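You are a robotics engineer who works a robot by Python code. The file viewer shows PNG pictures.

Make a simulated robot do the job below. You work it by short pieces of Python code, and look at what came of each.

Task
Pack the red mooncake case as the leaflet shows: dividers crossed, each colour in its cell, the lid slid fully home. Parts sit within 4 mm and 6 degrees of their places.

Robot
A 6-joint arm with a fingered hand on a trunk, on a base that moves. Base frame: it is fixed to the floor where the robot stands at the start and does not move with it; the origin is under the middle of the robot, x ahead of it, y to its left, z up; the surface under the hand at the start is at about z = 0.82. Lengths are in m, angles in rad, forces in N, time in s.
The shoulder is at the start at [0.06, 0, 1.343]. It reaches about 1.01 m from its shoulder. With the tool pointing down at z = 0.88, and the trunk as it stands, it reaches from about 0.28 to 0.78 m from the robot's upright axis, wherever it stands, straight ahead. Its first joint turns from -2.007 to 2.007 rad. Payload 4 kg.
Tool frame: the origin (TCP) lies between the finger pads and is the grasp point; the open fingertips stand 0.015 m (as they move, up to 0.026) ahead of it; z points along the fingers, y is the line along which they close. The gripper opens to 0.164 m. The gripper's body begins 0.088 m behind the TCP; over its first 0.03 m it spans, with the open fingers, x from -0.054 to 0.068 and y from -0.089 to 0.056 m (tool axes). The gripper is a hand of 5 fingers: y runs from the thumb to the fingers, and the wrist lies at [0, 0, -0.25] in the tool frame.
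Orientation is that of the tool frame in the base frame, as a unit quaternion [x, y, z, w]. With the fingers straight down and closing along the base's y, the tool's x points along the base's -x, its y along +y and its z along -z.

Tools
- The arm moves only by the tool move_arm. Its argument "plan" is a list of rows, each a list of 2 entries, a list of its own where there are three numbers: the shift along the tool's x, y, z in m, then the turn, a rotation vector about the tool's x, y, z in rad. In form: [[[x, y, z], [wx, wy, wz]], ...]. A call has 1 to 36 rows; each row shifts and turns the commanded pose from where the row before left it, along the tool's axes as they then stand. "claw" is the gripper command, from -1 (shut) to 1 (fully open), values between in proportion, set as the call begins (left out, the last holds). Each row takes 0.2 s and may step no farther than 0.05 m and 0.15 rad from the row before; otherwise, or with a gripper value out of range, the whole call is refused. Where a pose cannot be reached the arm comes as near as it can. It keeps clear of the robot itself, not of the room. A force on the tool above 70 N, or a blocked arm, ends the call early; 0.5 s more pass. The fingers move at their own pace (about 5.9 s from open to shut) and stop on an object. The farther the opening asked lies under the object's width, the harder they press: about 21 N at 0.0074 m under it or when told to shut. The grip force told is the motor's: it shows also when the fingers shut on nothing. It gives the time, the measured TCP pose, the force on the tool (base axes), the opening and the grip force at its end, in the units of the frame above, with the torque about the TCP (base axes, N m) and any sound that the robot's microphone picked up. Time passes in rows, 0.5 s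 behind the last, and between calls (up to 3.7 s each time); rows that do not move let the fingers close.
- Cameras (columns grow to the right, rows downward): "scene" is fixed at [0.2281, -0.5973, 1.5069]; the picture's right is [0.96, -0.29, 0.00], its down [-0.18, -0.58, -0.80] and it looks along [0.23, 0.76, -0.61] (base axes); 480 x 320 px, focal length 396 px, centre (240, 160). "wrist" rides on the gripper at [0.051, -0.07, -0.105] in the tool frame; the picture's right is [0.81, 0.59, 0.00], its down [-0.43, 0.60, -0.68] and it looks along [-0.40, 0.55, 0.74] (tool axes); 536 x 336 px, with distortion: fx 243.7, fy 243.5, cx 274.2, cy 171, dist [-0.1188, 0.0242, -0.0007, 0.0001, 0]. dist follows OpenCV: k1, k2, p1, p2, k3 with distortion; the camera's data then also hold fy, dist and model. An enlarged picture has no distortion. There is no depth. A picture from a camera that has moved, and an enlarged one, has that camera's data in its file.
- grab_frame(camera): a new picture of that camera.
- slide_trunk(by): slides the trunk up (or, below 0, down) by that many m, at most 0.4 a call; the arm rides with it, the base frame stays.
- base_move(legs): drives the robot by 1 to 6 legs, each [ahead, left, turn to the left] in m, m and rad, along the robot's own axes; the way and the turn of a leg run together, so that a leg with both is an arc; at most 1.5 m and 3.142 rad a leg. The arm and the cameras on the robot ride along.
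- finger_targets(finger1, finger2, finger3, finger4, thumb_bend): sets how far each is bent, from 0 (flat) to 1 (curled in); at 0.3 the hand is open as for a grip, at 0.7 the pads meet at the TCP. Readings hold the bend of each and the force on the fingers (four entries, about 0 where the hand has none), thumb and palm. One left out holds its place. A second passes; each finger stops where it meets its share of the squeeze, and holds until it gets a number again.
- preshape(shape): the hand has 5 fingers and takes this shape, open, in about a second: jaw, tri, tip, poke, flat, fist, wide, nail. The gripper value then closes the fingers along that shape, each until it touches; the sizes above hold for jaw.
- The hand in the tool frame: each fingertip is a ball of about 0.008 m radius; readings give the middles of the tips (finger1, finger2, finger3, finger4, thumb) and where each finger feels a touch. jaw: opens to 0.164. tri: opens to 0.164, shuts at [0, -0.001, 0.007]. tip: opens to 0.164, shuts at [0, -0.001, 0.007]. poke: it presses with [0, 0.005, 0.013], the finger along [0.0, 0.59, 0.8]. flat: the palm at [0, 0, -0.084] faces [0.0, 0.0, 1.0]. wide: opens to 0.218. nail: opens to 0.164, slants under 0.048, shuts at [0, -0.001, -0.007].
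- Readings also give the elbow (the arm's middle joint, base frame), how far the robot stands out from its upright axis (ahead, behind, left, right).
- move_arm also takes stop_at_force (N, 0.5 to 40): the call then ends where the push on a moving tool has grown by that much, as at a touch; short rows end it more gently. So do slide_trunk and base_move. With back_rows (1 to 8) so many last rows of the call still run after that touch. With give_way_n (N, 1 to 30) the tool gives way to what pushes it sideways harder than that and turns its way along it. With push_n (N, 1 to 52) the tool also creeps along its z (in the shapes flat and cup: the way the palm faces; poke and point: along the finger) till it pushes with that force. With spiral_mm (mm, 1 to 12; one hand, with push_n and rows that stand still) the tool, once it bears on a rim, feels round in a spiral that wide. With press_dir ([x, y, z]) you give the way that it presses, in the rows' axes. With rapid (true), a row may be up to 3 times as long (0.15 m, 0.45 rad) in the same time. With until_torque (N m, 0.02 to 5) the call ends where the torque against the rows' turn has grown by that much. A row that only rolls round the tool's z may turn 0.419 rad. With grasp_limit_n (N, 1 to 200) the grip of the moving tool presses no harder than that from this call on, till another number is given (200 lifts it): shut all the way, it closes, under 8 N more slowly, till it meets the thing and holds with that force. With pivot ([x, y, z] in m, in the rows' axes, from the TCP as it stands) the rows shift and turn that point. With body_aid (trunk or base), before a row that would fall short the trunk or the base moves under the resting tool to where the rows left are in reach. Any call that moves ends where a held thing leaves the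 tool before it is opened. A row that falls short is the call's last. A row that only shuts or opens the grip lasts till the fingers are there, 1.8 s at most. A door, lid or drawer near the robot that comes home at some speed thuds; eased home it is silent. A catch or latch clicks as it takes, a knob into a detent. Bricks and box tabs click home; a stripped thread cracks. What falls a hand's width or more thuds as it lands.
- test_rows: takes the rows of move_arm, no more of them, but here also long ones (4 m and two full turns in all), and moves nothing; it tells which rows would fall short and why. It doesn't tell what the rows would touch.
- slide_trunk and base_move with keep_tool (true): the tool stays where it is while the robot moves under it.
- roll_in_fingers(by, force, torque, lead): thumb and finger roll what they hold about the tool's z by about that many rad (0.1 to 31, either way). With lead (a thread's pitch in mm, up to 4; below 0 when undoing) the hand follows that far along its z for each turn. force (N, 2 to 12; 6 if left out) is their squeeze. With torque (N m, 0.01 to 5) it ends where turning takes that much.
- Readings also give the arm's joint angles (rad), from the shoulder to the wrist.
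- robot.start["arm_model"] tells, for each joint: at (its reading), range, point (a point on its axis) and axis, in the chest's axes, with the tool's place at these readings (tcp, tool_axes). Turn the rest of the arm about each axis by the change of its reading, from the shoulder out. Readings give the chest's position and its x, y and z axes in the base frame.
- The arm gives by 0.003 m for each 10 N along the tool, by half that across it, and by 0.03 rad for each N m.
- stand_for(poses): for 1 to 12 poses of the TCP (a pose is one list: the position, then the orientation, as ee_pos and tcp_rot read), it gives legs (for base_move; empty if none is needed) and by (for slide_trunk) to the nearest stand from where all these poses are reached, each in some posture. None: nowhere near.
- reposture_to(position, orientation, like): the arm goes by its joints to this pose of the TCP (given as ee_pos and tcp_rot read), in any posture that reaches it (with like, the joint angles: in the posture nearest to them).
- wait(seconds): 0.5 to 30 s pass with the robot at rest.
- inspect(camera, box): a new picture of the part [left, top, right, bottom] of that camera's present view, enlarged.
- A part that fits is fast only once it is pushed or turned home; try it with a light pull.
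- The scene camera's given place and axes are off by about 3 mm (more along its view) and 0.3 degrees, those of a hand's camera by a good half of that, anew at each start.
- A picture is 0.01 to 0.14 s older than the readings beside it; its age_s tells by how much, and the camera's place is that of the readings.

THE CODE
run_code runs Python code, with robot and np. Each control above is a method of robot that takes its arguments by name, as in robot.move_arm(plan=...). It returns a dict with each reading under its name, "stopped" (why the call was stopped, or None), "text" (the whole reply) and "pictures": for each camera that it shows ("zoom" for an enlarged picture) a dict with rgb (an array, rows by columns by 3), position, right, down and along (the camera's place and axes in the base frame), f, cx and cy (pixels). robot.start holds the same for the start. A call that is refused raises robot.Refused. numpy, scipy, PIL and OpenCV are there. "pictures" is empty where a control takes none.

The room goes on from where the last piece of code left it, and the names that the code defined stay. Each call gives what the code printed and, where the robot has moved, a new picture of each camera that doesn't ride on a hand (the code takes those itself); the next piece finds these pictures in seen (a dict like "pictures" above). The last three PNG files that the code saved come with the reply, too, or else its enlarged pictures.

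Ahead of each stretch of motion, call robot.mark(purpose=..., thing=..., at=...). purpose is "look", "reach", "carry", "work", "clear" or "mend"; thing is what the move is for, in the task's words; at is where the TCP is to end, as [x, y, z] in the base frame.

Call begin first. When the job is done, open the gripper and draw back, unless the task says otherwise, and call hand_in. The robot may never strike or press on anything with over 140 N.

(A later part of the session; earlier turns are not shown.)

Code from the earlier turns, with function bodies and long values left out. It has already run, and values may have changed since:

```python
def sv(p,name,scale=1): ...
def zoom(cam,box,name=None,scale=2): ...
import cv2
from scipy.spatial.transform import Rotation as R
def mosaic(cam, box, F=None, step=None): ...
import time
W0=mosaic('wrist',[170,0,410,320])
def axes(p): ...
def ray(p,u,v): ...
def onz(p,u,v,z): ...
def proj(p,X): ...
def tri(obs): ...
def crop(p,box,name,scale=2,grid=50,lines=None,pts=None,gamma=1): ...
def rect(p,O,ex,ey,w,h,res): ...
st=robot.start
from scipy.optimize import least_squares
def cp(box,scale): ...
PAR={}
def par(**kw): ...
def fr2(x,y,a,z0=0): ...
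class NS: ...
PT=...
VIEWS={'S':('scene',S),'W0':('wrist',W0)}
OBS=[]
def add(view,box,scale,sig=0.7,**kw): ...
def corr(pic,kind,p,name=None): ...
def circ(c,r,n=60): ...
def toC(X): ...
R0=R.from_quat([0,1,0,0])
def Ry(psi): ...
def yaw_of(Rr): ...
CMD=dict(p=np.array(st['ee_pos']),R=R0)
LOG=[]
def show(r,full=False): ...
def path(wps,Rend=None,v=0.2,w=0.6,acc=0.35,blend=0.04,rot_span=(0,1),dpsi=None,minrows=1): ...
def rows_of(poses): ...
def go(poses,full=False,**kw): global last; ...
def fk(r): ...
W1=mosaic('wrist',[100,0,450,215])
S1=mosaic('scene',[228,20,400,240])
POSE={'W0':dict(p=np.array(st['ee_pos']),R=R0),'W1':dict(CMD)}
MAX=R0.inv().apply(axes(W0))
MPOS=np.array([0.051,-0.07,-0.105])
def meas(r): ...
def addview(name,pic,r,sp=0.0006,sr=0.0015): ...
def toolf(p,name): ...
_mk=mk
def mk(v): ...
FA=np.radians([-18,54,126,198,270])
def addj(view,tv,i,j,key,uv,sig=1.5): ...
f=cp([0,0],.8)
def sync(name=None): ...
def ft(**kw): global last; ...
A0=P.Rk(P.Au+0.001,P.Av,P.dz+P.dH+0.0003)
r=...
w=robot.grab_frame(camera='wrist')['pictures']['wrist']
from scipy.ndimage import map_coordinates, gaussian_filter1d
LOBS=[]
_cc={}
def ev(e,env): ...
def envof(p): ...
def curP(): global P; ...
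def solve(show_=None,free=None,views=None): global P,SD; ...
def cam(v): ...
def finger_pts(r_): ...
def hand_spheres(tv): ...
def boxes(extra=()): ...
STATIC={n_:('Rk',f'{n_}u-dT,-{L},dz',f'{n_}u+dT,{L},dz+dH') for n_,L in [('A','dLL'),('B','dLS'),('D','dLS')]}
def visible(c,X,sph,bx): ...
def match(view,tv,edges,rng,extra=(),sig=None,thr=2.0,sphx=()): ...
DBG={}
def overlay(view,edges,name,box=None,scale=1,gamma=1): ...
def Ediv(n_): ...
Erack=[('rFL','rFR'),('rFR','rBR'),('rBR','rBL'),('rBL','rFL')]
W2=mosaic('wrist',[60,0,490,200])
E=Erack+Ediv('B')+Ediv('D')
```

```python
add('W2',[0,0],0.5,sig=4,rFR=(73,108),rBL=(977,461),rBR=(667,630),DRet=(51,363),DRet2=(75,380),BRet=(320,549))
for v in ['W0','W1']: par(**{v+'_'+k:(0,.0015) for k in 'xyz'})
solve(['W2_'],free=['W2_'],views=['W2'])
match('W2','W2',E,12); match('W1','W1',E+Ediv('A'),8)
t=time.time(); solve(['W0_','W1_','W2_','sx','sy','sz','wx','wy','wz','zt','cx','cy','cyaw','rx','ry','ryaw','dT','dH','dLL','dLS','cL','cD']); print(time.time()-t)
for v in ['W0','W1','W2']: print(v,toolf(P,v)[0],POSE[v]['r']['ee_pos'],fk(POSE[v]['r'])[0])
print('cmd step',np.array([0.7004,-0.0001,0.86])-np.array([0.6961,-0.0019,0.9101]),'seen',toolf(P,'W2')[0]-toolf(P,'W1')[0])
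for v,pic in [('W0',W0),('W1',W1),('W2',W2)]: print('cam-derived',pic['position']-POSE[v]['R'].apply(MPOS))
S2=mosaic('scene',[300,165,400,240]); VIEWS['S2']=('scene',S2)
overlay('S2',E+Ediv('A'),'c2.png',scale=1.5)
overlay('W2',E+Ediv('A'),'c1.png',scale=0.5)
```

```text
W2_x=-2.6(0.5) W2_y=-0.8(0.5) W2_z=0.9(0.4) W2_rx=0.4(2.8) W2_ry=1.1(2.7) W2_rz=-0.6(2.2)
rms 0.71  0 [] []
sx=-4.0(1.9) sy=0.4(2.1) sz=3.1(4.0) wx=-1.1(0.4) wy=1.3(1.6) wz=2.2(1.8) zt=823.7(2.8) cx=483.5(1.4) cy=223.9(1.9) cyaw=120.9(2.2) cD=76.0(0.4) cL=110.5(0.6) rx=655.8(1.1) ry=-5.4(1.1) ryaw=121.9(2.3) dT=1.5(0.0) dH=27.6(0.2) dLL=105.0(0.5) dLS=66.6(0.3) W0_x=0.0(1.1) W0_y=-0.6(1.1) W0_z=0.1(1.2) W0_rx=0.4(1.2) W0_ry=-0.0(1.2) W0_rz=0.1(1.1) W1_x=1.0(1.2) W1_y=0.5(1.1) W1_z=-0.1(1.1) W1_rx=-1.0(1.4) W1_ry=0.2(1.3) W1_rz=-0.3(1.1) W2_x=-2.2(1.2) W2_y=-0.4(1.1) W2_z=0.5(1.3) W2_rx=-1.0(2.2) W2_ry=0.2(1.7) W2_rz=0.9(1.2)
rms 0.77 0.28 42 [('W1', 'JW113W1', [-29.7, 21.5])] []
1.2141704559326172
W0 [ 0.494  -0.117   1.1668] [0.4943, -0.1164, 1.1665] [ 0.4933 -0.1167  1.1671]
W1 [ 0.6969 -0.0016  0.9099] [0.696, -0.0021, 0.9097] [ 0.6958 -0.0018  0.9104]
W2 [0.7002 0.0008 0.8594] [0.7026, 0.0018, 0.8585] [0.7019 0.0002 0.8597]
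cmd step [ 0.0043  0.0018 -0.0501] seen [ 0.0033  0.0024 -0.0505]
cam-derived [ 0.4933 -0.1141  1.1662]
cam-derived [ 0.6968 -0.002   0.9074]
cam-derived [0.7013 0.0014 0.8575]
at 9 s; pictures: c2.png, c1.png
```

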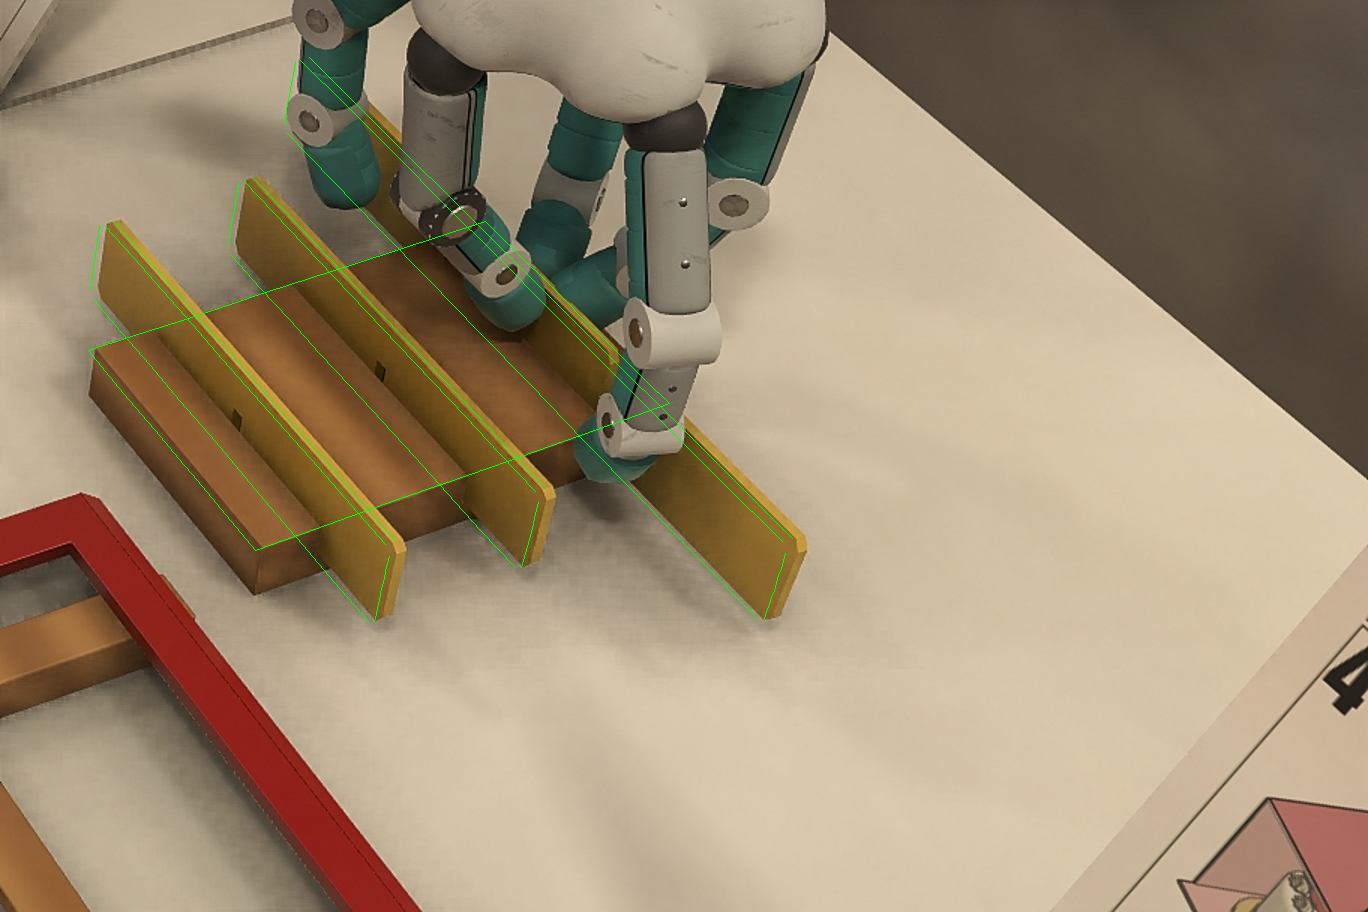

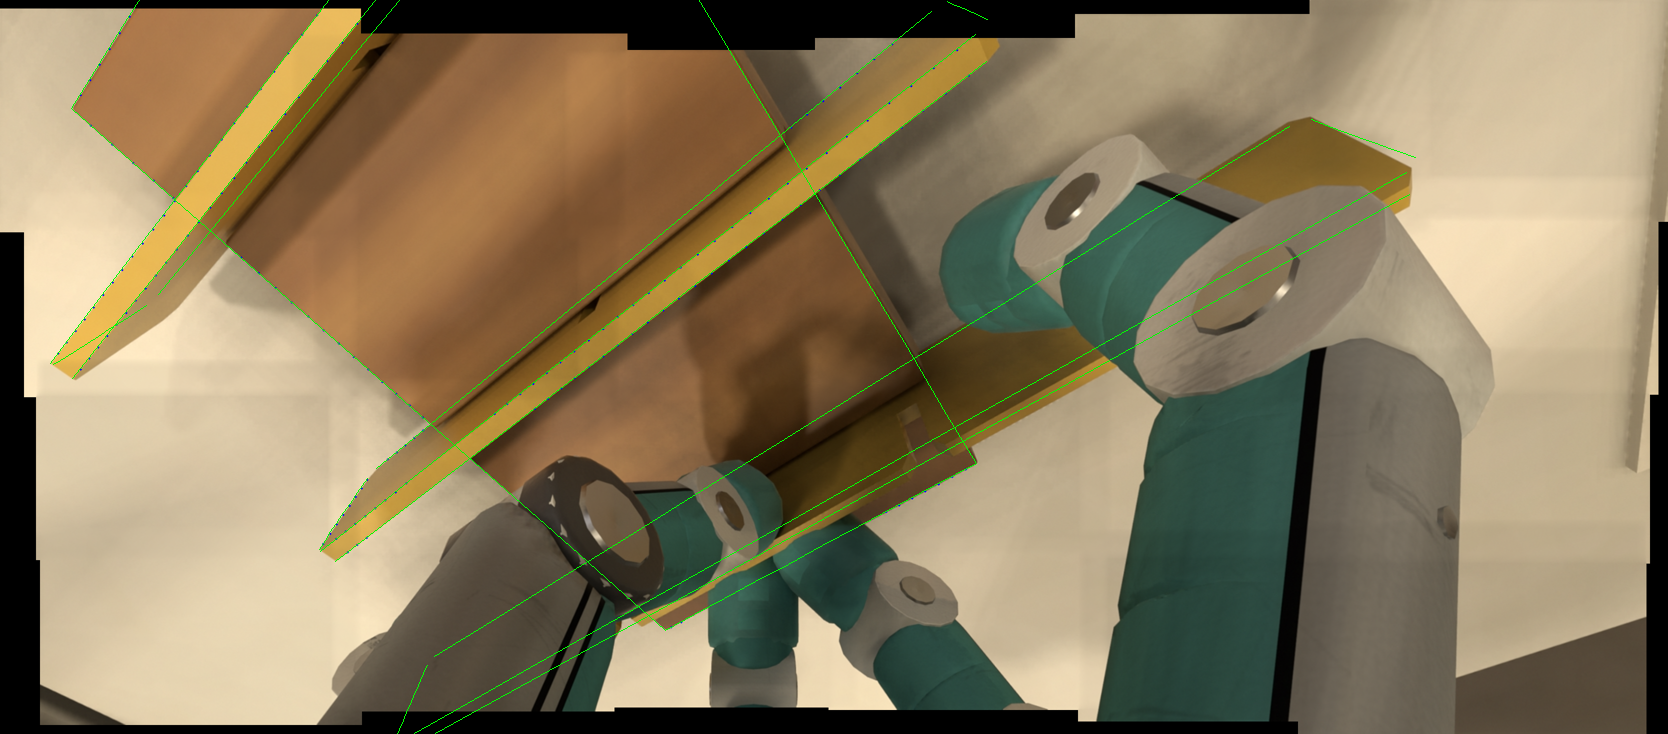

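```python
d0=np.array([-2.2,-1.0,1.0])*1e-3
def setpose(name,p_,Q=None,sp=0.0008,sr=0.0015):
    b=POSE[name]; b['p']=np.array(p_,float)
    if Q is not None: b['R']=Q; b['M']=Q.as_matrix()
    if name in VIEWS:
        A=b['R'].apply(MAX); VIEWS[name][1].update(position=b['p']+b['R'].apply(MPOS),right=A[0],down=A[1],along=A[2])
    par(**{name+'_'+k:(0,sp) for k in 'xyz'},**{name+'_r'+k:(0,sr) for k in 'xyz'})
CMD['p']=CMD['p']+np.array([1.9,1.2,-1.8])*1e-3
setpose('W0',np.array(st['ee_pos'])+d0); setpose('W1',np.array([0.7002,0.0003,0.9073])+d0); setpose('W2',CMD['p']-[0.0012,0,0],sp=0.002)
solve(['W0_','W1_','W2_','sx','sy','sz','wx','wy','wz','zt','cx','cy','cyaw','rx','ry','ryaw','dT','dH','dLL','dLS','cL','cD'])
ERR=[]
_show=show
def show(r,full=False):
    e=np.array(r['ee_pos'])-CMD['p']
    if not ERR or np.linalg.norm(ERR[-1][0]-CMD['p'])>1e-5: ERR.append((CMD['p'].copy(),e))
    Rr=R.from_quat(r['tcp_rot'])
    print('t',r['time'],'stop',r['stopped'],'pos',r['ee_pos'],'err',np.round(e*1000,1),'rot err',np.round((Rr*CMD['R'].inv()).as_rotvec()*1000,1),'F',r.get('mean force',r['force']),'T',r['ft_torque'],'gap',r['finger_gap'],'grip',r['finger_force'])
    print('  bend',r['bend'],'ff',r['finger forces'],'r,z',[(round(np.hypot(t[0],t[1]).item()*1000,1),round(t[2]*1000,1)) for t in r['fingertips']],{k:v for k,v in r.items() if k not in st and 'joints' not in k and k!='mean force'})
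    if full: print(r['text'])
    LOG.append((dict(CMD),{k:v for k,v in r.items() if k!='pictures'}))
del STATIC['A']
hov=P.C(-0.0005,0,P.cH+P.dH+0.006)
robot.mark(purpose='carry',thing='long divider',at=P.C(0,0,P.cf+P.dH).tolist())
p0=CMD['p'].copy()
lift=[(p0+[0,0,z_],CMD['R']) for z_ in (0.002,0.006,0.012)]
CMD['p']=lift[-1][0]
ps=lift+path([p0+[0,0,0.075],P.C(0.03,-0.2,0.12),hov+[0,0,0.03],hov],Ry(P.cyaw-np.pi/2),v=0.16,acc=0.25,blend=[0.04,0.09,0.04])
CMD['p']=p0; print(len(ps),toC(np.array([q for q,_ in ps])))
r=go(ps)
```

```text
sx=-6.5(1.5) sy=1.2(2.0) sz=-3.5(2.7) wx=-1.1(0.4) wy=0.9(1.5) wz=1.5(1.7) zt=820.6(2.4) cx=482.3(1.0) cy=226.8(1.3) cyaw=120.6(2.1) cD=76.8(0.3) cL=111.5(0.4) rx=656.2(0.7) ry=-4.7(0.7) ryaw=121.6(2.2) dT=1.5(0.0) dH=27.8(0.2) dLL=106.0(0.3) dLS=67.2(0.2) W0_x=0.5(0.7) W0_y=-0.0(0.6) W0_z=0.1(0.7) W0_rx=0.5(1.2) W0_ry=-0.1(1.2) W0_rz=-0.1(1.0) W1_x=-0.3(0.7) W1_y=-0.1(0.6) W1_z=0.0(0.7) W1_rx=-1.0(1.4) W1_ry=0.4(1.2) W1_rz=-0.6(1.0) W2_x=-0.1(0.7) W2_y=0.4(0.7) W2_z=-0.8(0.8) W2_rx=-0.3(1.4) W2_ry=0.1(1.2) W2_rz=0.6(1.0)
rms 0.77 0.29 42 [('W1', 'JW113W1', [-29.4, 21.1])] []
20 [[ 0.1912 -0.2505  0.0396]
 [ 0.1912 -0.2505  0.0436]
 [ 0.1912 -0.2505  0.0496]
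 [ 0.1912 -0.2505  0.0543]
 [ 0.1912 -0.2505  0.0685]
 [ 0.1898 -0.2501  0.0919]
 [ 0.1693 -0.2437  0.1117]
 [ 0.1399 -0.2344  0.115 ]
 [ 0.1103 -0.2251  0.1163]
 [ 0.0818 -0.2129  0.1176]
 [ 0.0568 -0.1947  0.1187]
 [ 0.0373 -0.1706  0.1194]
 [ 0.0241 -0.1426  0.1198]
 [ 0.0167 -0.1124  0.1199]
 [ 0.012  -0.0817  0.1199]
 [ 0.0073 -0.051   0.1199]
 [ 0.0027 -0.0208  0.1187]
 [-0.0004 -0.0007  0.1086]
 [-0.0005  0.      0.0946]
 [-0.0005  0.      0.0899]]
t 13.4 stop None pos [0.4811, 0.2278, 0.911] err [-0.7  1.1  0.6] rot err [-4.5  4.   1.1] F [-0.1, -0.8, 0.0] T [0.0, -0.04, 0.03] gap 0.0425 grip 7.0
  bend [0.45, 0.69, 0.69, 0.45, 0.68] ff [0.1, 4.3, 4.3, 0.0, 5.5, 0.0] r,z [(58.9, 6.5), (10.9, 6.9), (11.3, 7.0), (59.0, 6.1), (7.2, 5.4)] {'touch': [None, [0.0037, 0.0035, 0.0061], [-0.0036, 0.0043, 0.0056], None, [-0.0002, -0.0011, 0.0062]]}
at 13 s; pictures: scene
```

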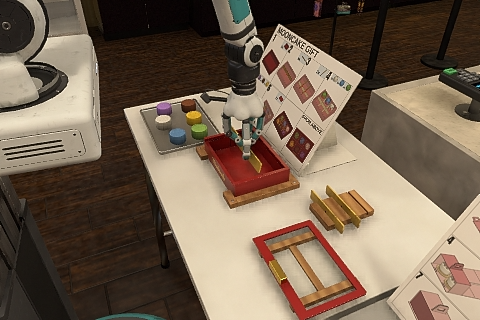

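```python
_mk2=mk
def mk(v):
    p=_mk2(v); cache={}
    def rot(n):
        if n not in cache: cache[n]=(np.array([v[n+'_x'],v[n+'_y'],v[n+'_z']]),R.from_rotvec([v[n+'_rx'],v[n+'_ry'],v[n+'_rz']]).as_matrix())
        return cache[n]
    def H(view,n,u,v_,w):   # held: u->tool y, v->tool x, w->tool -z
        o,M=rot(n); return p.T(view,*(o+M@np.array([v_,u,-w])))
    def G(n,u,v_,w):        # placed relative to the case
        o,M=rot(n); return p.C(*(o+M@np.array([u,v_,w])))
    p.H=H; p.G=G; return p
def par6(n,pos,rv=(0,0,0),sp=0.01,sr=0.1):
    sp=np.broadcast_to(sp,3); sr=np.broadcast_to(sr,3)
    par(**{n+'_'+k:(a,s) for k,a,s in zip('xyz',pos,sp)},**{n+'_r'+k:(a,s) for k,a,s in zip('xyz',rv,sr)})
def snap(n,wbox=None,sbox=None):
    addview('W'+n,mosaic('wrist',wbox) if wbox else None,last); setpose('W'+n,CMD['p'],sp=0.001)
    if sbox: VIEWS['S'+n]=('scene',mosaic('scene',sbox))
def divpts(pre,fn,long=True):
    L='dLL' if long else 'dLS'
    E=lambda v,w,s='-dT':f'{fn},{s},{v},({w})-dH)'
    for s,sn in [('','L'),('-','R')]:
        for sd,k2 in [('-dT',''),('dT','2')]:
            PT[pre+sn+'b'+k2]=E(f'{s}({L}-dC)','0',sd);PT[pre+sn+'eb'+k2]=E(f'{s}{L}','dC',sd);PT[pre+sn+'et'+k2]=E(f'{s}{L}','dH-dC',sd);PT[pre+sn+'t'+k2]=E(f'{s}({L}-dC)','dH',sd)
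            if long:
                for s2,sn2 in [('+','l'),('-','r')]:
                    PT[pre+'N'+sn+sn2+'t'+k2]=E(f'{s}dN{s2}(dNw+dNc)','dH',sd); PT[pre+'N'+sn+sn2+'m'+k2]=E(f'{s}dN{s2}dNw','dH-dNc',sd); PT[pre+'N'+sn+sn2+'b'+k2]=E(f'{s}dN{s2}dNw','dNz',sd)
            else:
                PT[pre+'N'+sn+'t'+k2]=E(f'{s}(dNw+dNc)','0',sd); PT[pre+'N'+sn+'m'+k2]=E(f'{s}dNw','dNc',sd); PT[pre+'N'+sn+'b'+k2]=E(f'{s}dNw','dH-dNz',sd)
    return (fn,f'-dT,-{L},-dH',f'dT,{L},0')
Ecase=[('oBL','oBR'),('oBR','oFR'),('oFL','oBL'),('iBL','iBR'),('iFL','sL1'),('sL2','iBL'),('iFR','C(-sw,-cL+cw,cH)'),('sR2','iBR'),('fwL','C(-cD+cw,-cL+cw,cfw)'),('C(-cD,cL-cw,cfw)','C(-cD,-cL+cw,cfw)')]
Eslot=[(f'C({a}sw,{b}(cL-cw),cf)',f'C({a}sw,{b}(cL-cw),cfw)') for a in '+-' for b in '+-']
Ecleat=[('kFR','kBR'),('kFR','kFR2'),('kFR2','kFR3'),('kFL','kFL2'),('kFL2','kFL3')]
snap('3',[40,0,500,230],[195,115,305,205])
par6('hA',[0,0.0008,0.0]); bxA=divpts('h3','H("W3","hA"'); curP()
overlay('W3',Ecase+Eslot+Ediv('h3'),'c1.png',scale=0.5)
overlay('S3',Ecase+Eslot+Ediv('h3'),'c2.png',scale=2)
```

```text
at 13 s; pictures: c1.png, c2.png
```

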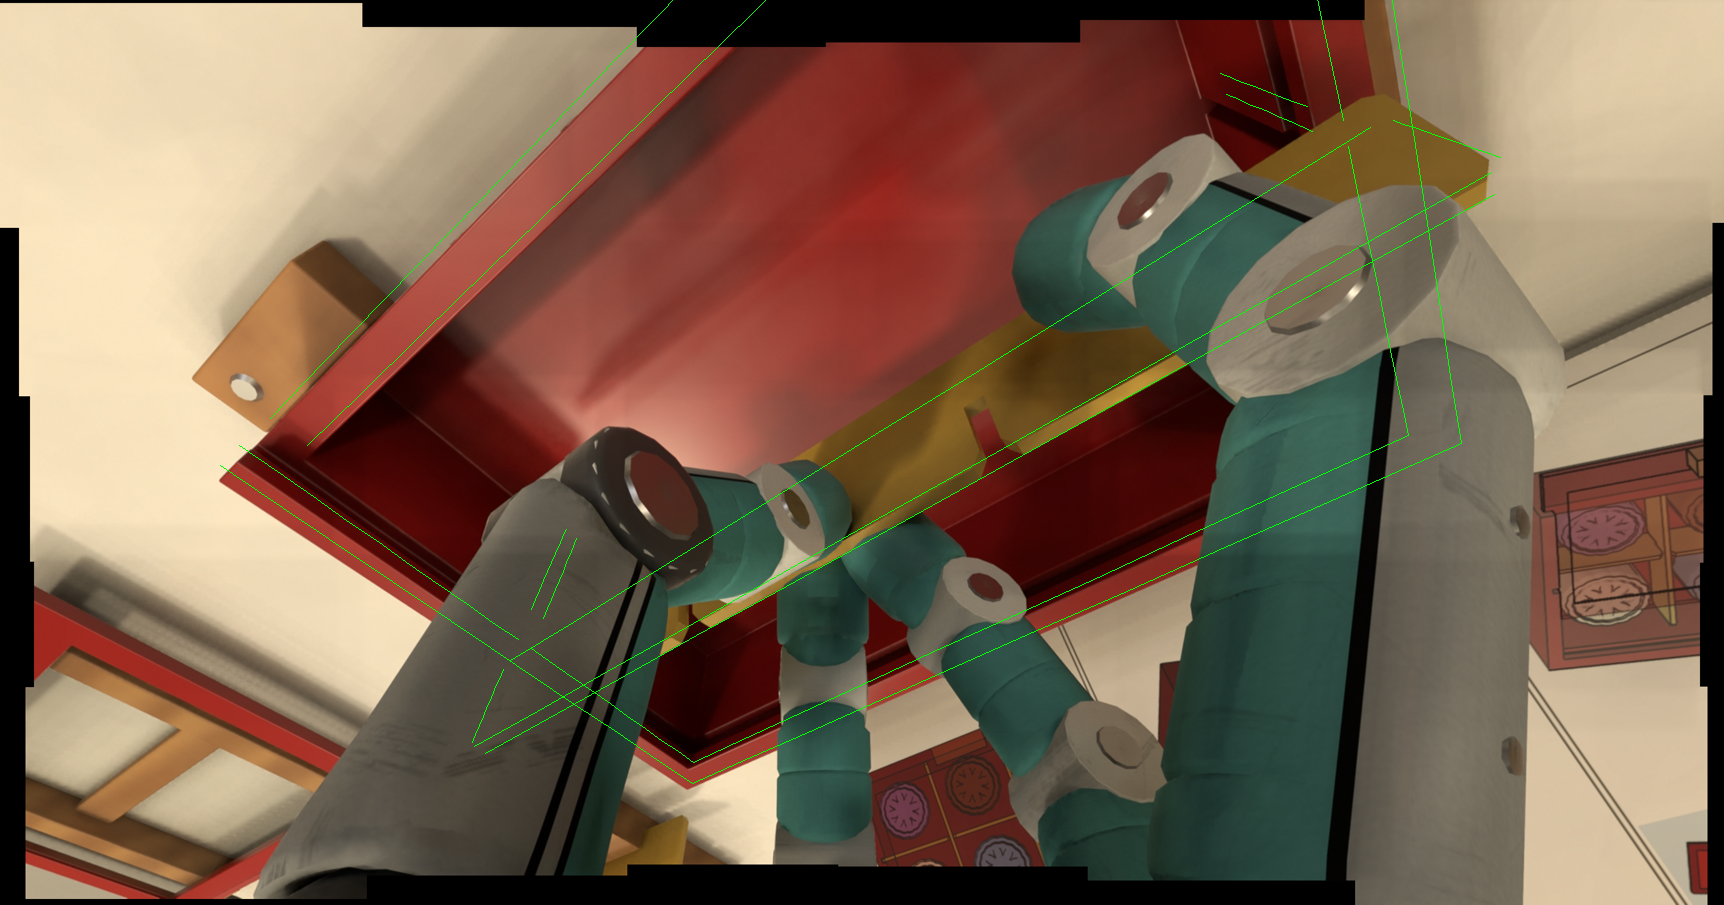

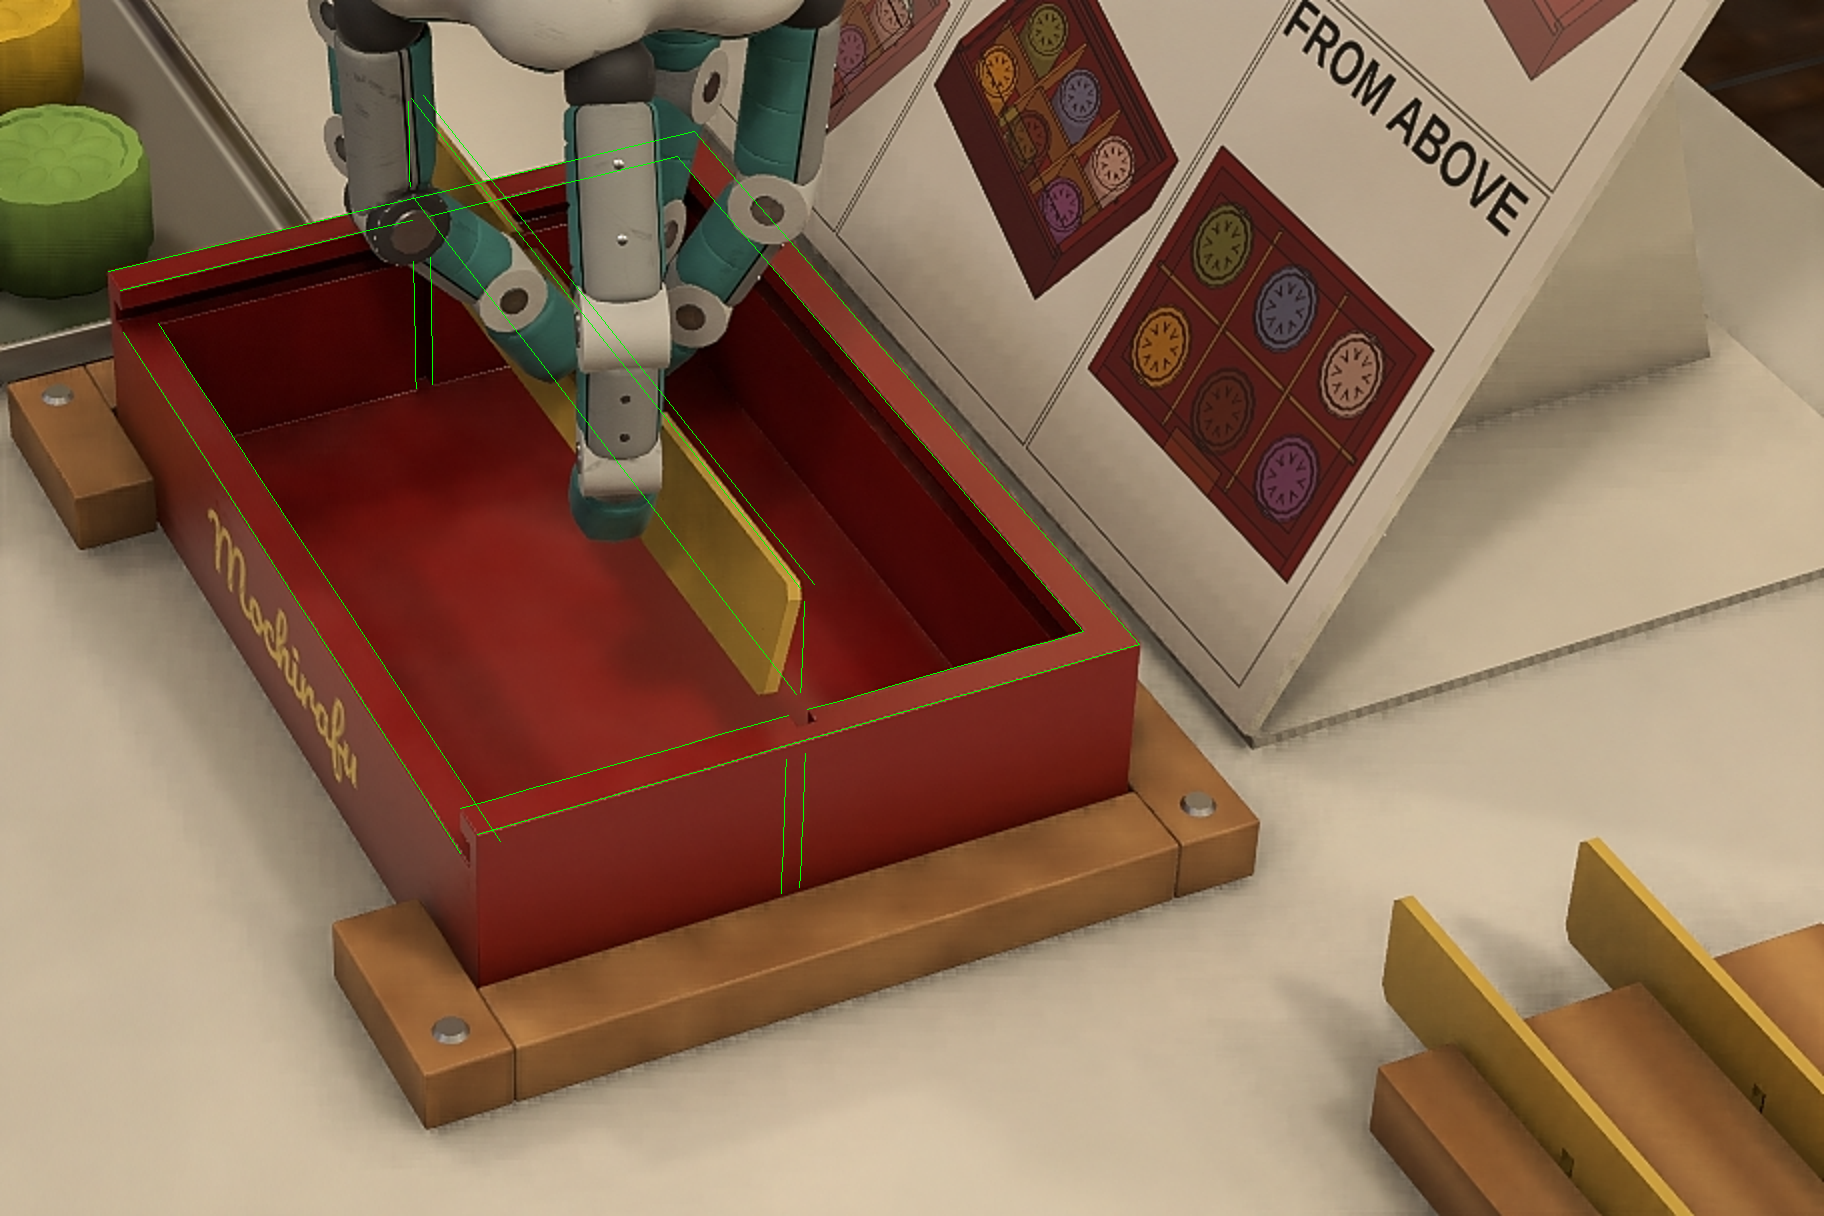

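```python
add('W3',[0,0],0.5,sig=4,oFR=(219,481),oBR=(688,790),iBR=(688,770),kFR2=(293,260),kFR=(191,379),sLb1=(1201,93),sLb2=(1206,115),h3Lb=(1360,100),h3Leb=(1383,94),h3Let=(1490,159),h3NLlt=(1020,443),h3NLrt=(978,469),h3NLlb=(982,396),h3NLrb=(964,407))
add('S3',[0,0],2,sig=1,h3Rb=(759,693),h3Reb=(766,693),h3Rt=(787,584),h3Ret=(790,601),h3Ret2=(803,598))
addj('S3','W3',4,3,23,cp([0,0],2)(513,299),3); addj('S3','W3',2,3,23,cp([0,0],2)(689,316),3)
solve(False,free=['W3_','hA_'],views=['W3','S3'])
match('W3','W3',Ecase+Eslot+Ecleat+Ediv('h3'),8,[bxA]); match('S3','W3',Ecase+Ecleat+Ediv('h3')+[('h3Reb2','h3Ret2')],3,[bxA]); match('S','W0',Ecase+Ecleat,3); match('W0','W0',Ecase+Ecleat,3)
KEY=['sx','sy','sz','wx','wy','wz','wrx','wry','wrz','zt','cx','cy','cyaw','dT','dH','dLL','dLS','cL','cD','cw','cH','cf','cfw','sw','sd']
solve(KEY+['W0_','W1_','W3_','hA_'])
def rep(pre):
    e=envof(P); print({k:np.round(toC(ev(pre+k,e)/2+ev(pre+k+'2',e)/2)*1000,1).tolist() for k in ['Lb','Rb','Lt','Rt']})
rep('h3')
overlay('W3',Ecase+Eslot+Ediv('h3'),'c1.png',scale=0.5)
```

```text
sx=-5.0(1.5) sy=0.3(1.9) sz=-0.1(2.5) wx=-1.4(0.4) wy=0.9(1.5) wz=1.8(1.6) wrx=-2.6(1.1) wry=-1.0(1.5) wrz=0.8(1.4) zt=821.9(2.3) cx=483.4(0.8) cy=224.8(0.9) cyaw=121.4(1.8) cD=76.5(0.2) cL=111.0(0.3) cH=55.3(0.2) cw=8.8(0.1) cf=5.8(0.3) cfw=43.2(0.3) sw=2.1(0.1) sd=3.3(0.5) dT=1.5(0.0) dH=27.9(0.2) dLL=105.5(0.3) dLS=66.9(0.2) W0_x=1.4(0.7) W0_y=0.1(0.6) W0_z=-0.4(0.7) W0_rx=-0.6(1.1) W0_ry=-0.5(1.1) W0_rz=-0.7(0.9) W1_x=-0.3(0.6) W1_y=-0.9(0.6) W1_z=0.5(0.6) W1_rx=-2.1(1.5) W1_ry=0.2(1.2) W1_rz=-0.8(0.9) W3_x=-1.0(0.8) W3_y=1.5(0.9) W3_z=-0.1(0.6) W3_rx=1.9(1.4) W3_ry=-1.0(1.3) W3_rz=0.5(1.0) hA_x=-0.5(0.3) hA_y=1.1(0.4) hA_z=0.4(2.2) hA_rx=212.2(5.5) hA_ry=-0.2(2.5) hA_rz=3.4(2.2)
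rms 0.8 0.43 164 [('W1', 'JW113W1', [-27.9, 18.0])] []
{'Lb': [-6.6, 106.7, 60.7], 'Rb': [-7.1, -100.0, 61.1], 'Lt': [-0.6, 106.7, 87.9], 'Rt': [-1.1, -100.0, 88.4]}
at 13 s; pictures: c1.png
```

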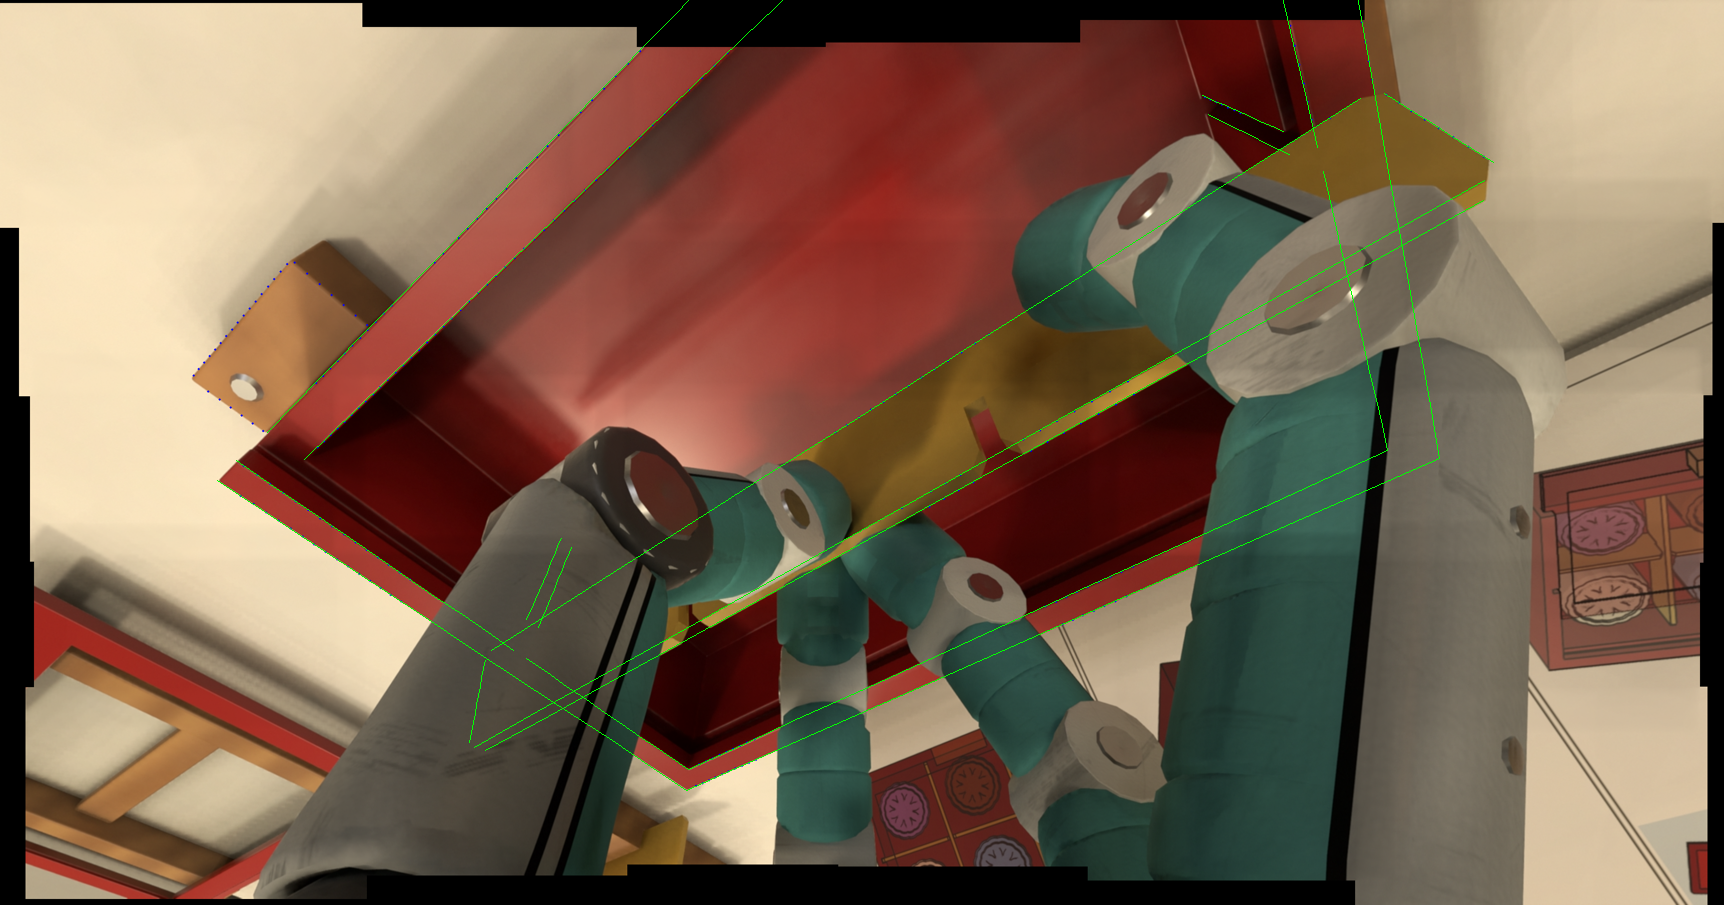

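```python
def held_pose(view,n):
    o=P.H(view,n,0,0,0); M=np.array([P.H(view,n,*q)-o for q in np.eye(3)]).T; return o,R.from_matrix(M)
def cmd_for(view,n,pos,Rd):
    # commanded tool pose that brings held frame to (pos,Rd)
    o,Q=held_pose(view,n); to,TM=toolf(P,view); dR=Rd*Q.inv(); new=np.array(pos)+dR.apply(to-o); c=POSE[view]['cmd']
    return c['p']+new-to, dR*c['R']
Rz=lambda a:R.from_rotvec([0,0,a])
tp,tR=cmd_for('W3','hA',P.C(0,0,P.cH+P.dH+0.002),Rz(P.cyaw)); print(tp-CMD['p'])
r=go(path([tp],tR,v=0.03,w=0.3,acc=0.1))
snap('4',[40,0,500,230],[195,115,305,205])
par6('hA4',[getattr(P,'hA_'+k) for k in 'xyz'],[getattr(P,'hA_r'+k) for k in 'xyz']); bxA=divpts('h4','H("W4","hA4"')
curP()
for k in ['x','y','z','rx','ry','rz']: setattr(P,'W4_'+k,getattr(P,'W3_'+k))
curP()
overlay('W4',Ecase+Eslot+Ediv('h4'),'c1.png',scale=0.45)
overlay('S4',Ediv('h4'),'c2.png',box=[130,40,500,400],scale=3)
```

```text
[ 0.0012 -0.0033 -0.0032]
t 15.0 stop None pos [0.4829, 0.2231, 0.907] err [-0.2 -0.3 -0.2] rot err [-4.1  4.8  0.3] F [-0.7, 0.3, 0.3] T [0.0, 0.02, 0.01] gap 0.0425 grip 6.6
  bend [0.45, 0.69, 0.69, 0.45, 0.68] ff [0.0, 4.2, 4.3, 0.0, 5.5, 0.0] r,z [(58.9, 6.5), (10.9, 6.9), (11.3, 7.0), (59.0, 6.1), (6.5, 3.9)] {'touch': [None, [0.004, 0.004, 0.0051], [-0.0041, 0.0038, 0.006], None, [-0.0008, -0.0006, 0.0058]]}
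at 15 s; pictures: scene, c1.png, c2.png
```

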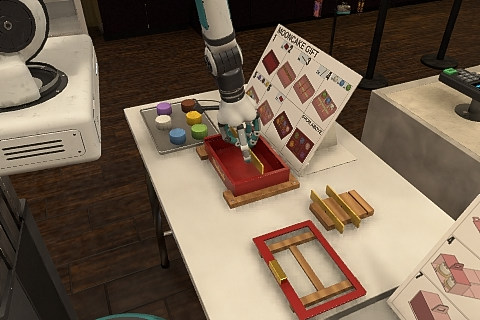

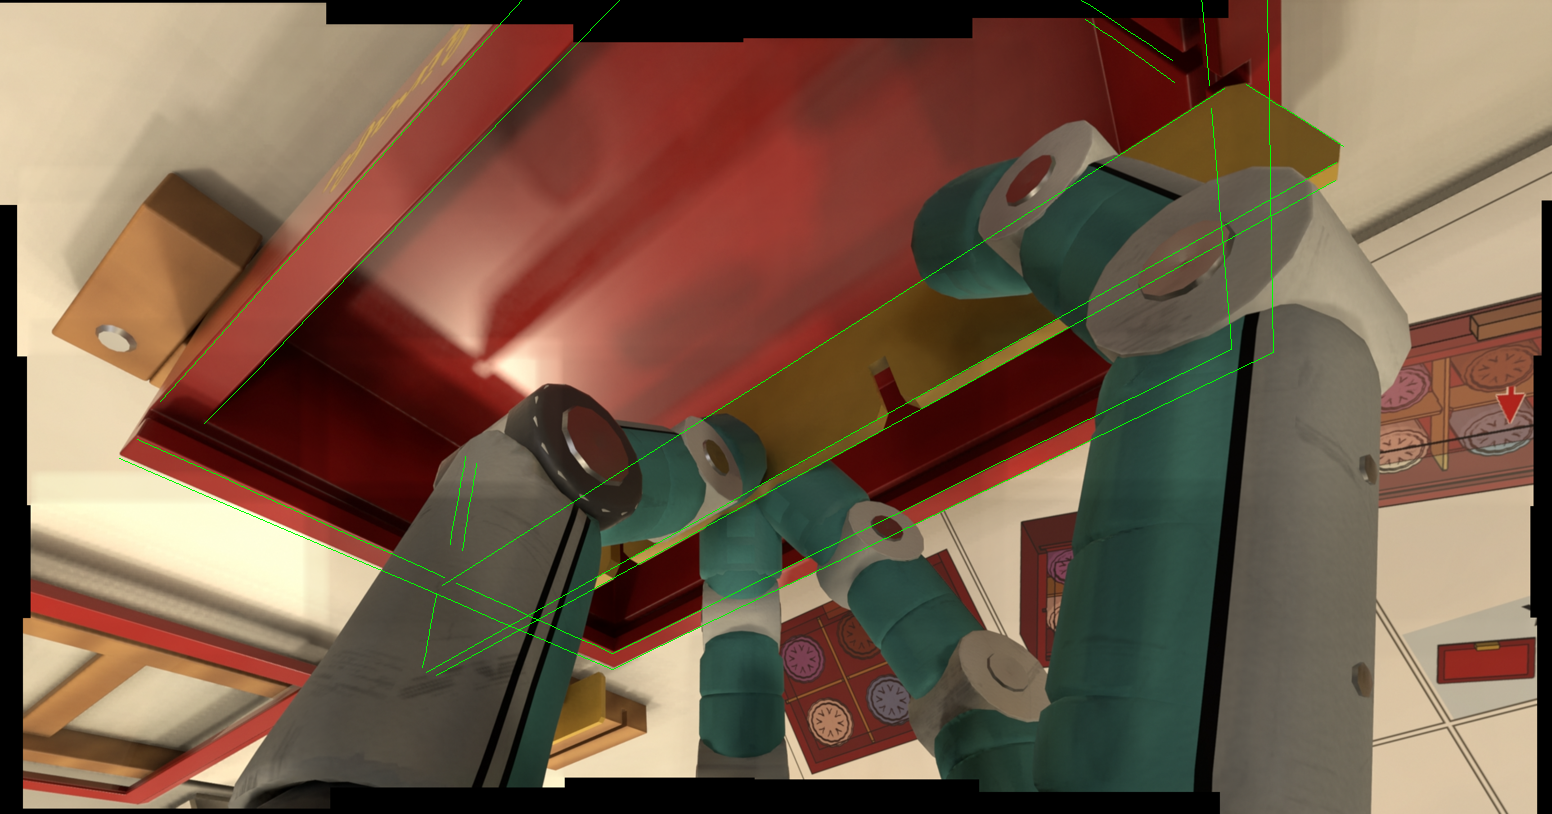

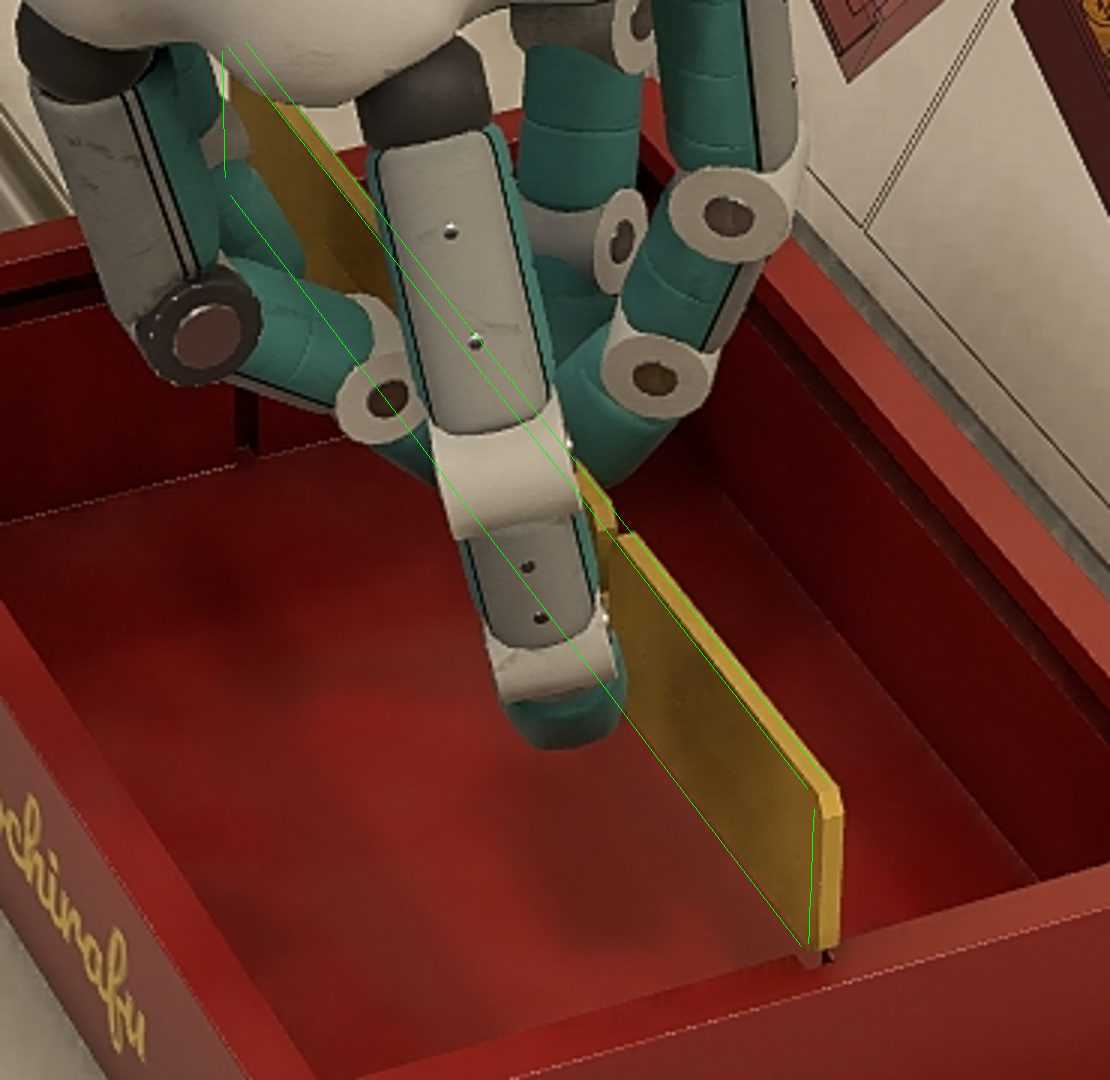

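```python
PT['sL1d']='C(-sw,cL-cw+sd,cH)'
add('W4',[0,0],0.45,sig=4,oFR=(119,455),oBR=(613,668),kFR2=(147,198),kFR=(51,331),h4Leb=(1244,83),h4Let=(1340,144),sL1=(1213,80),sL1d=(1248,60))
add('S4',[130,40],3,sig=1,h4Rb=(812,950),h4Reb=(819,950),h4Rt=(818,792),h4Ret=(824,819),h4Ret2=(845,814))
solve(False,free=['W4_','hA4_'],views=['W4','S4'])
match('W4','W4',Ecase+Eslot+Ecleat+Ediv('h4'),6,[bxA]); match('S4','W4',Ecase+Ecleat+Ediv('h4')+[('h4Reb2','h4Ret2')],3,[bxA])
solve(KEY+['W4_','W3_','hA4_','hA_']); rep('h3'); rep('h4')
```

```text
sx=-4.8(1.4) sy=0.1(1.7) sz=0.3(2.4) wx=-1.4(0.4) wy=0.9(1.4) wz=1.9(1.5) wrx=-3.0(1.0) wry=-0.8(1.4) wrz=0.7(1.3) zt=822.1(2.1) cx=483.4(0.7) cy=224.6(0.7) cyaw=121.4(1.7) cD=76.5(0.2) cL=110.9(0.3) cH=55.2(0.2) cw=8.8(0.0) cf=5.8(0.3) cfw=43.1(0.3) sw=2.2(0.1) sd=3.9(0.2) dT=1.5(0.0) dH=27.8(0.1) dLL=105.4(0.3) dLS=66.9(0.2) W3_x=-1.0(0.6) W3_y=1.3(0.7) W3_z=0.1(0.5) W3_rx=1.9(1.3) W3_ry=-1.0(1.2) W3_rz=0.3(0.9) hA_x=-0.5(0.3) hA_y=1.1(0.4) hA_z=0.3(2.0) hA_rx=212.7(5.3) hA_ry=-0.5(2.3) hA_rz=3.2(2.2) W4_x=-0.0(0.7) W4_y=0.2(0.7) W4_z=-0.5(0.5) W4_rx=-0.3(1.1) W4_ry=-0.7(1.1) W4_rz=0.7(0.9) hA4_x=-1.0(0.7) hA4_y=0.7(0.6) hA4_z=-0.3(2.2) hA4_rx=217.0(6.1) hA4_ry=0.3(3.4) hA4_rz=-0.1(3.4)
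rms 0.85 0.44 234 [('W1', 'JW113W1', [-27.8, 18.0]), ('W4', 'sL1', [17.6, -6.3])] []
{'Lb': [-6.6, 106.6, 60.6], 'Rb': [-7.1, -100.0, 61.1], 'Lt': [-0.7, 106.7, 87.8], 'Rt': [-1.2, -99.9, 88.3]}
{'Lb': [-0.2, 101.4, 57.2], 'Rb': [0.4, -105.2, 57.4], 'Lt': [-0.1, 101.4, 85.0], 'Rt': [0.6, -105.1, 85.3]}
at 15 s; pictures: none, as the robot has not moved
```

```python
OBS[:]=[o for o in OBS if (o[0],o[1]) not in [('W4','sL1'),('W1','JW113W1')]]
tp,tR=cmd_for('W4','hA4',P.C(0,-0.0003,P.cH+P.dH+0.001),Rz(P.cyaw)); print(tp-CMD['p'],(tR*CMD['R'].inv()).as_rotvec())
tR=Rz(-0.0025)*CMD['R']
r=go([(tp,tR),(tp-[0,0,0.001],tR),(tp-[0,0,0.003],tR),(tp-[0,0,0.006],tR),(tp-[0,0,0.008],tR)],stop_at_force=4)
def carry_over(n,prev,hn,hprev):
    par6(hn,[getattr(P,hprev+'_'+k) for k in 'xyz'],[getattr(P,hprev+'_r'+k) for k in 'xyz']); curP()
    for k in ['x','y','z','rx','ry','rz']: setattr(P,'W'+n+'_'+k,getattr(P,'W'+prev+'_'+k))
    curP()
snap('5',[40,0,500,230],[195,115,305,205]); carry_over('5','4','hA5','hA4'); bxA=divpts('h5','H("W5","hA5"')
overlay('W5',Ecase+Eslot+Ediv('h5'),'c1.png',scale=0.4)
overlay('S5',[],'c2.png',box=[130,40,500,400],scale=2.5)
```

```text
[-0.0004  0.0015 -0.0011] [ 0.002  -0.0055 -0.0031]
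t 16.4 stop stopped in row 5: the force on the tool changed by as much as was asked; the commanded pose now lies on the row's line, as far along as the tool got pos [0.4828, 0.2251, 0.9037] err [0.1 0.1 5.6] rot err [-5.1  0.6  1.1] F [-0.3, 0.5, 0.0] T [-0.01, 0.0, 0.0] gap 0.0429 grip 7.6
  bend [0.45, 0.68, 0.68, 0.45, 0.68] ff [0.1, 5.1, 5.1, 0.0, 5.9, 0.1] r,z [(58.9, 6.5), (9.8, 7.3), (10.3, 7.5), (59.0, 6.1), (5.4, 3.7)] {'touch': [None, [0.0039, 0.0041, 0.0073], [-0.0036, 0.0039, 0.0078], None, [-0.0006, -0.0008, 0.0047]], 'stopped in row 5': "the force on the tool changed by as much as was asked; the commanded pose now lies on the row's line, as far along as the tool got"}
time: 16.4
ee_pos: [0.4828, 0.2251, 0.9037]
tcp_rot: [0.659, 0.745, 0.079, 0.072]
force: [-0.3, 0.5, 0.0]
ft_torque: [-0.01, 0.0, 0.0]
finger_gap: 0.0429
finger_force: 7.6
shape: fingers
bend: [0.45, 0.68, 0.68, 0.45, 0.68]
finger forces: [0.1, 5.1, 5.1, 0.0, 5.9, 0.1]
fingertips: [[0.0556, -0.0195, 0.0065], [0.0058, 0.0079, 0.0073], [-0.0063, 0.0082, 0.0075], [-0.0559, -0.0189, 0.0061], [0.0004, -0.0054, 0.0037]]
touch: [-, [0.0039, 0.0041, 0.0073], [-0.0036, 0.0039, 0.0078], -, [-0.0006, -0.0008, 0.0047]]
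joint angles: [-0.532, 0.888, 0.0, 2.025, -1.21, 0.091, 1.607]
elbow: [0.3188, 0.152, 1.5341]
joints allow a turn about the tool's z of: [1.571, -4.712]
trunk travel left (down, up): [-0.871, 0.119]
robot x, y, heading: [-0.0002, -0.0015, 0.003]
stands out: [0.525, 0.308, 0.308, 0.308]
chest position: [0.0027, 0.0036, 1.3424]
chest axes: [[1.0, 0.0, -0.0014], [0.0, 1.0, -0.0019], [0.0014, 0.0019, 1.0]]
stopped in row 5: the force on the tool changed by as much as was asked; the commanded pose now lies on the row's line, as far along as the tool got
at 16 s; pictures: scene, c1.png, c2.png
```

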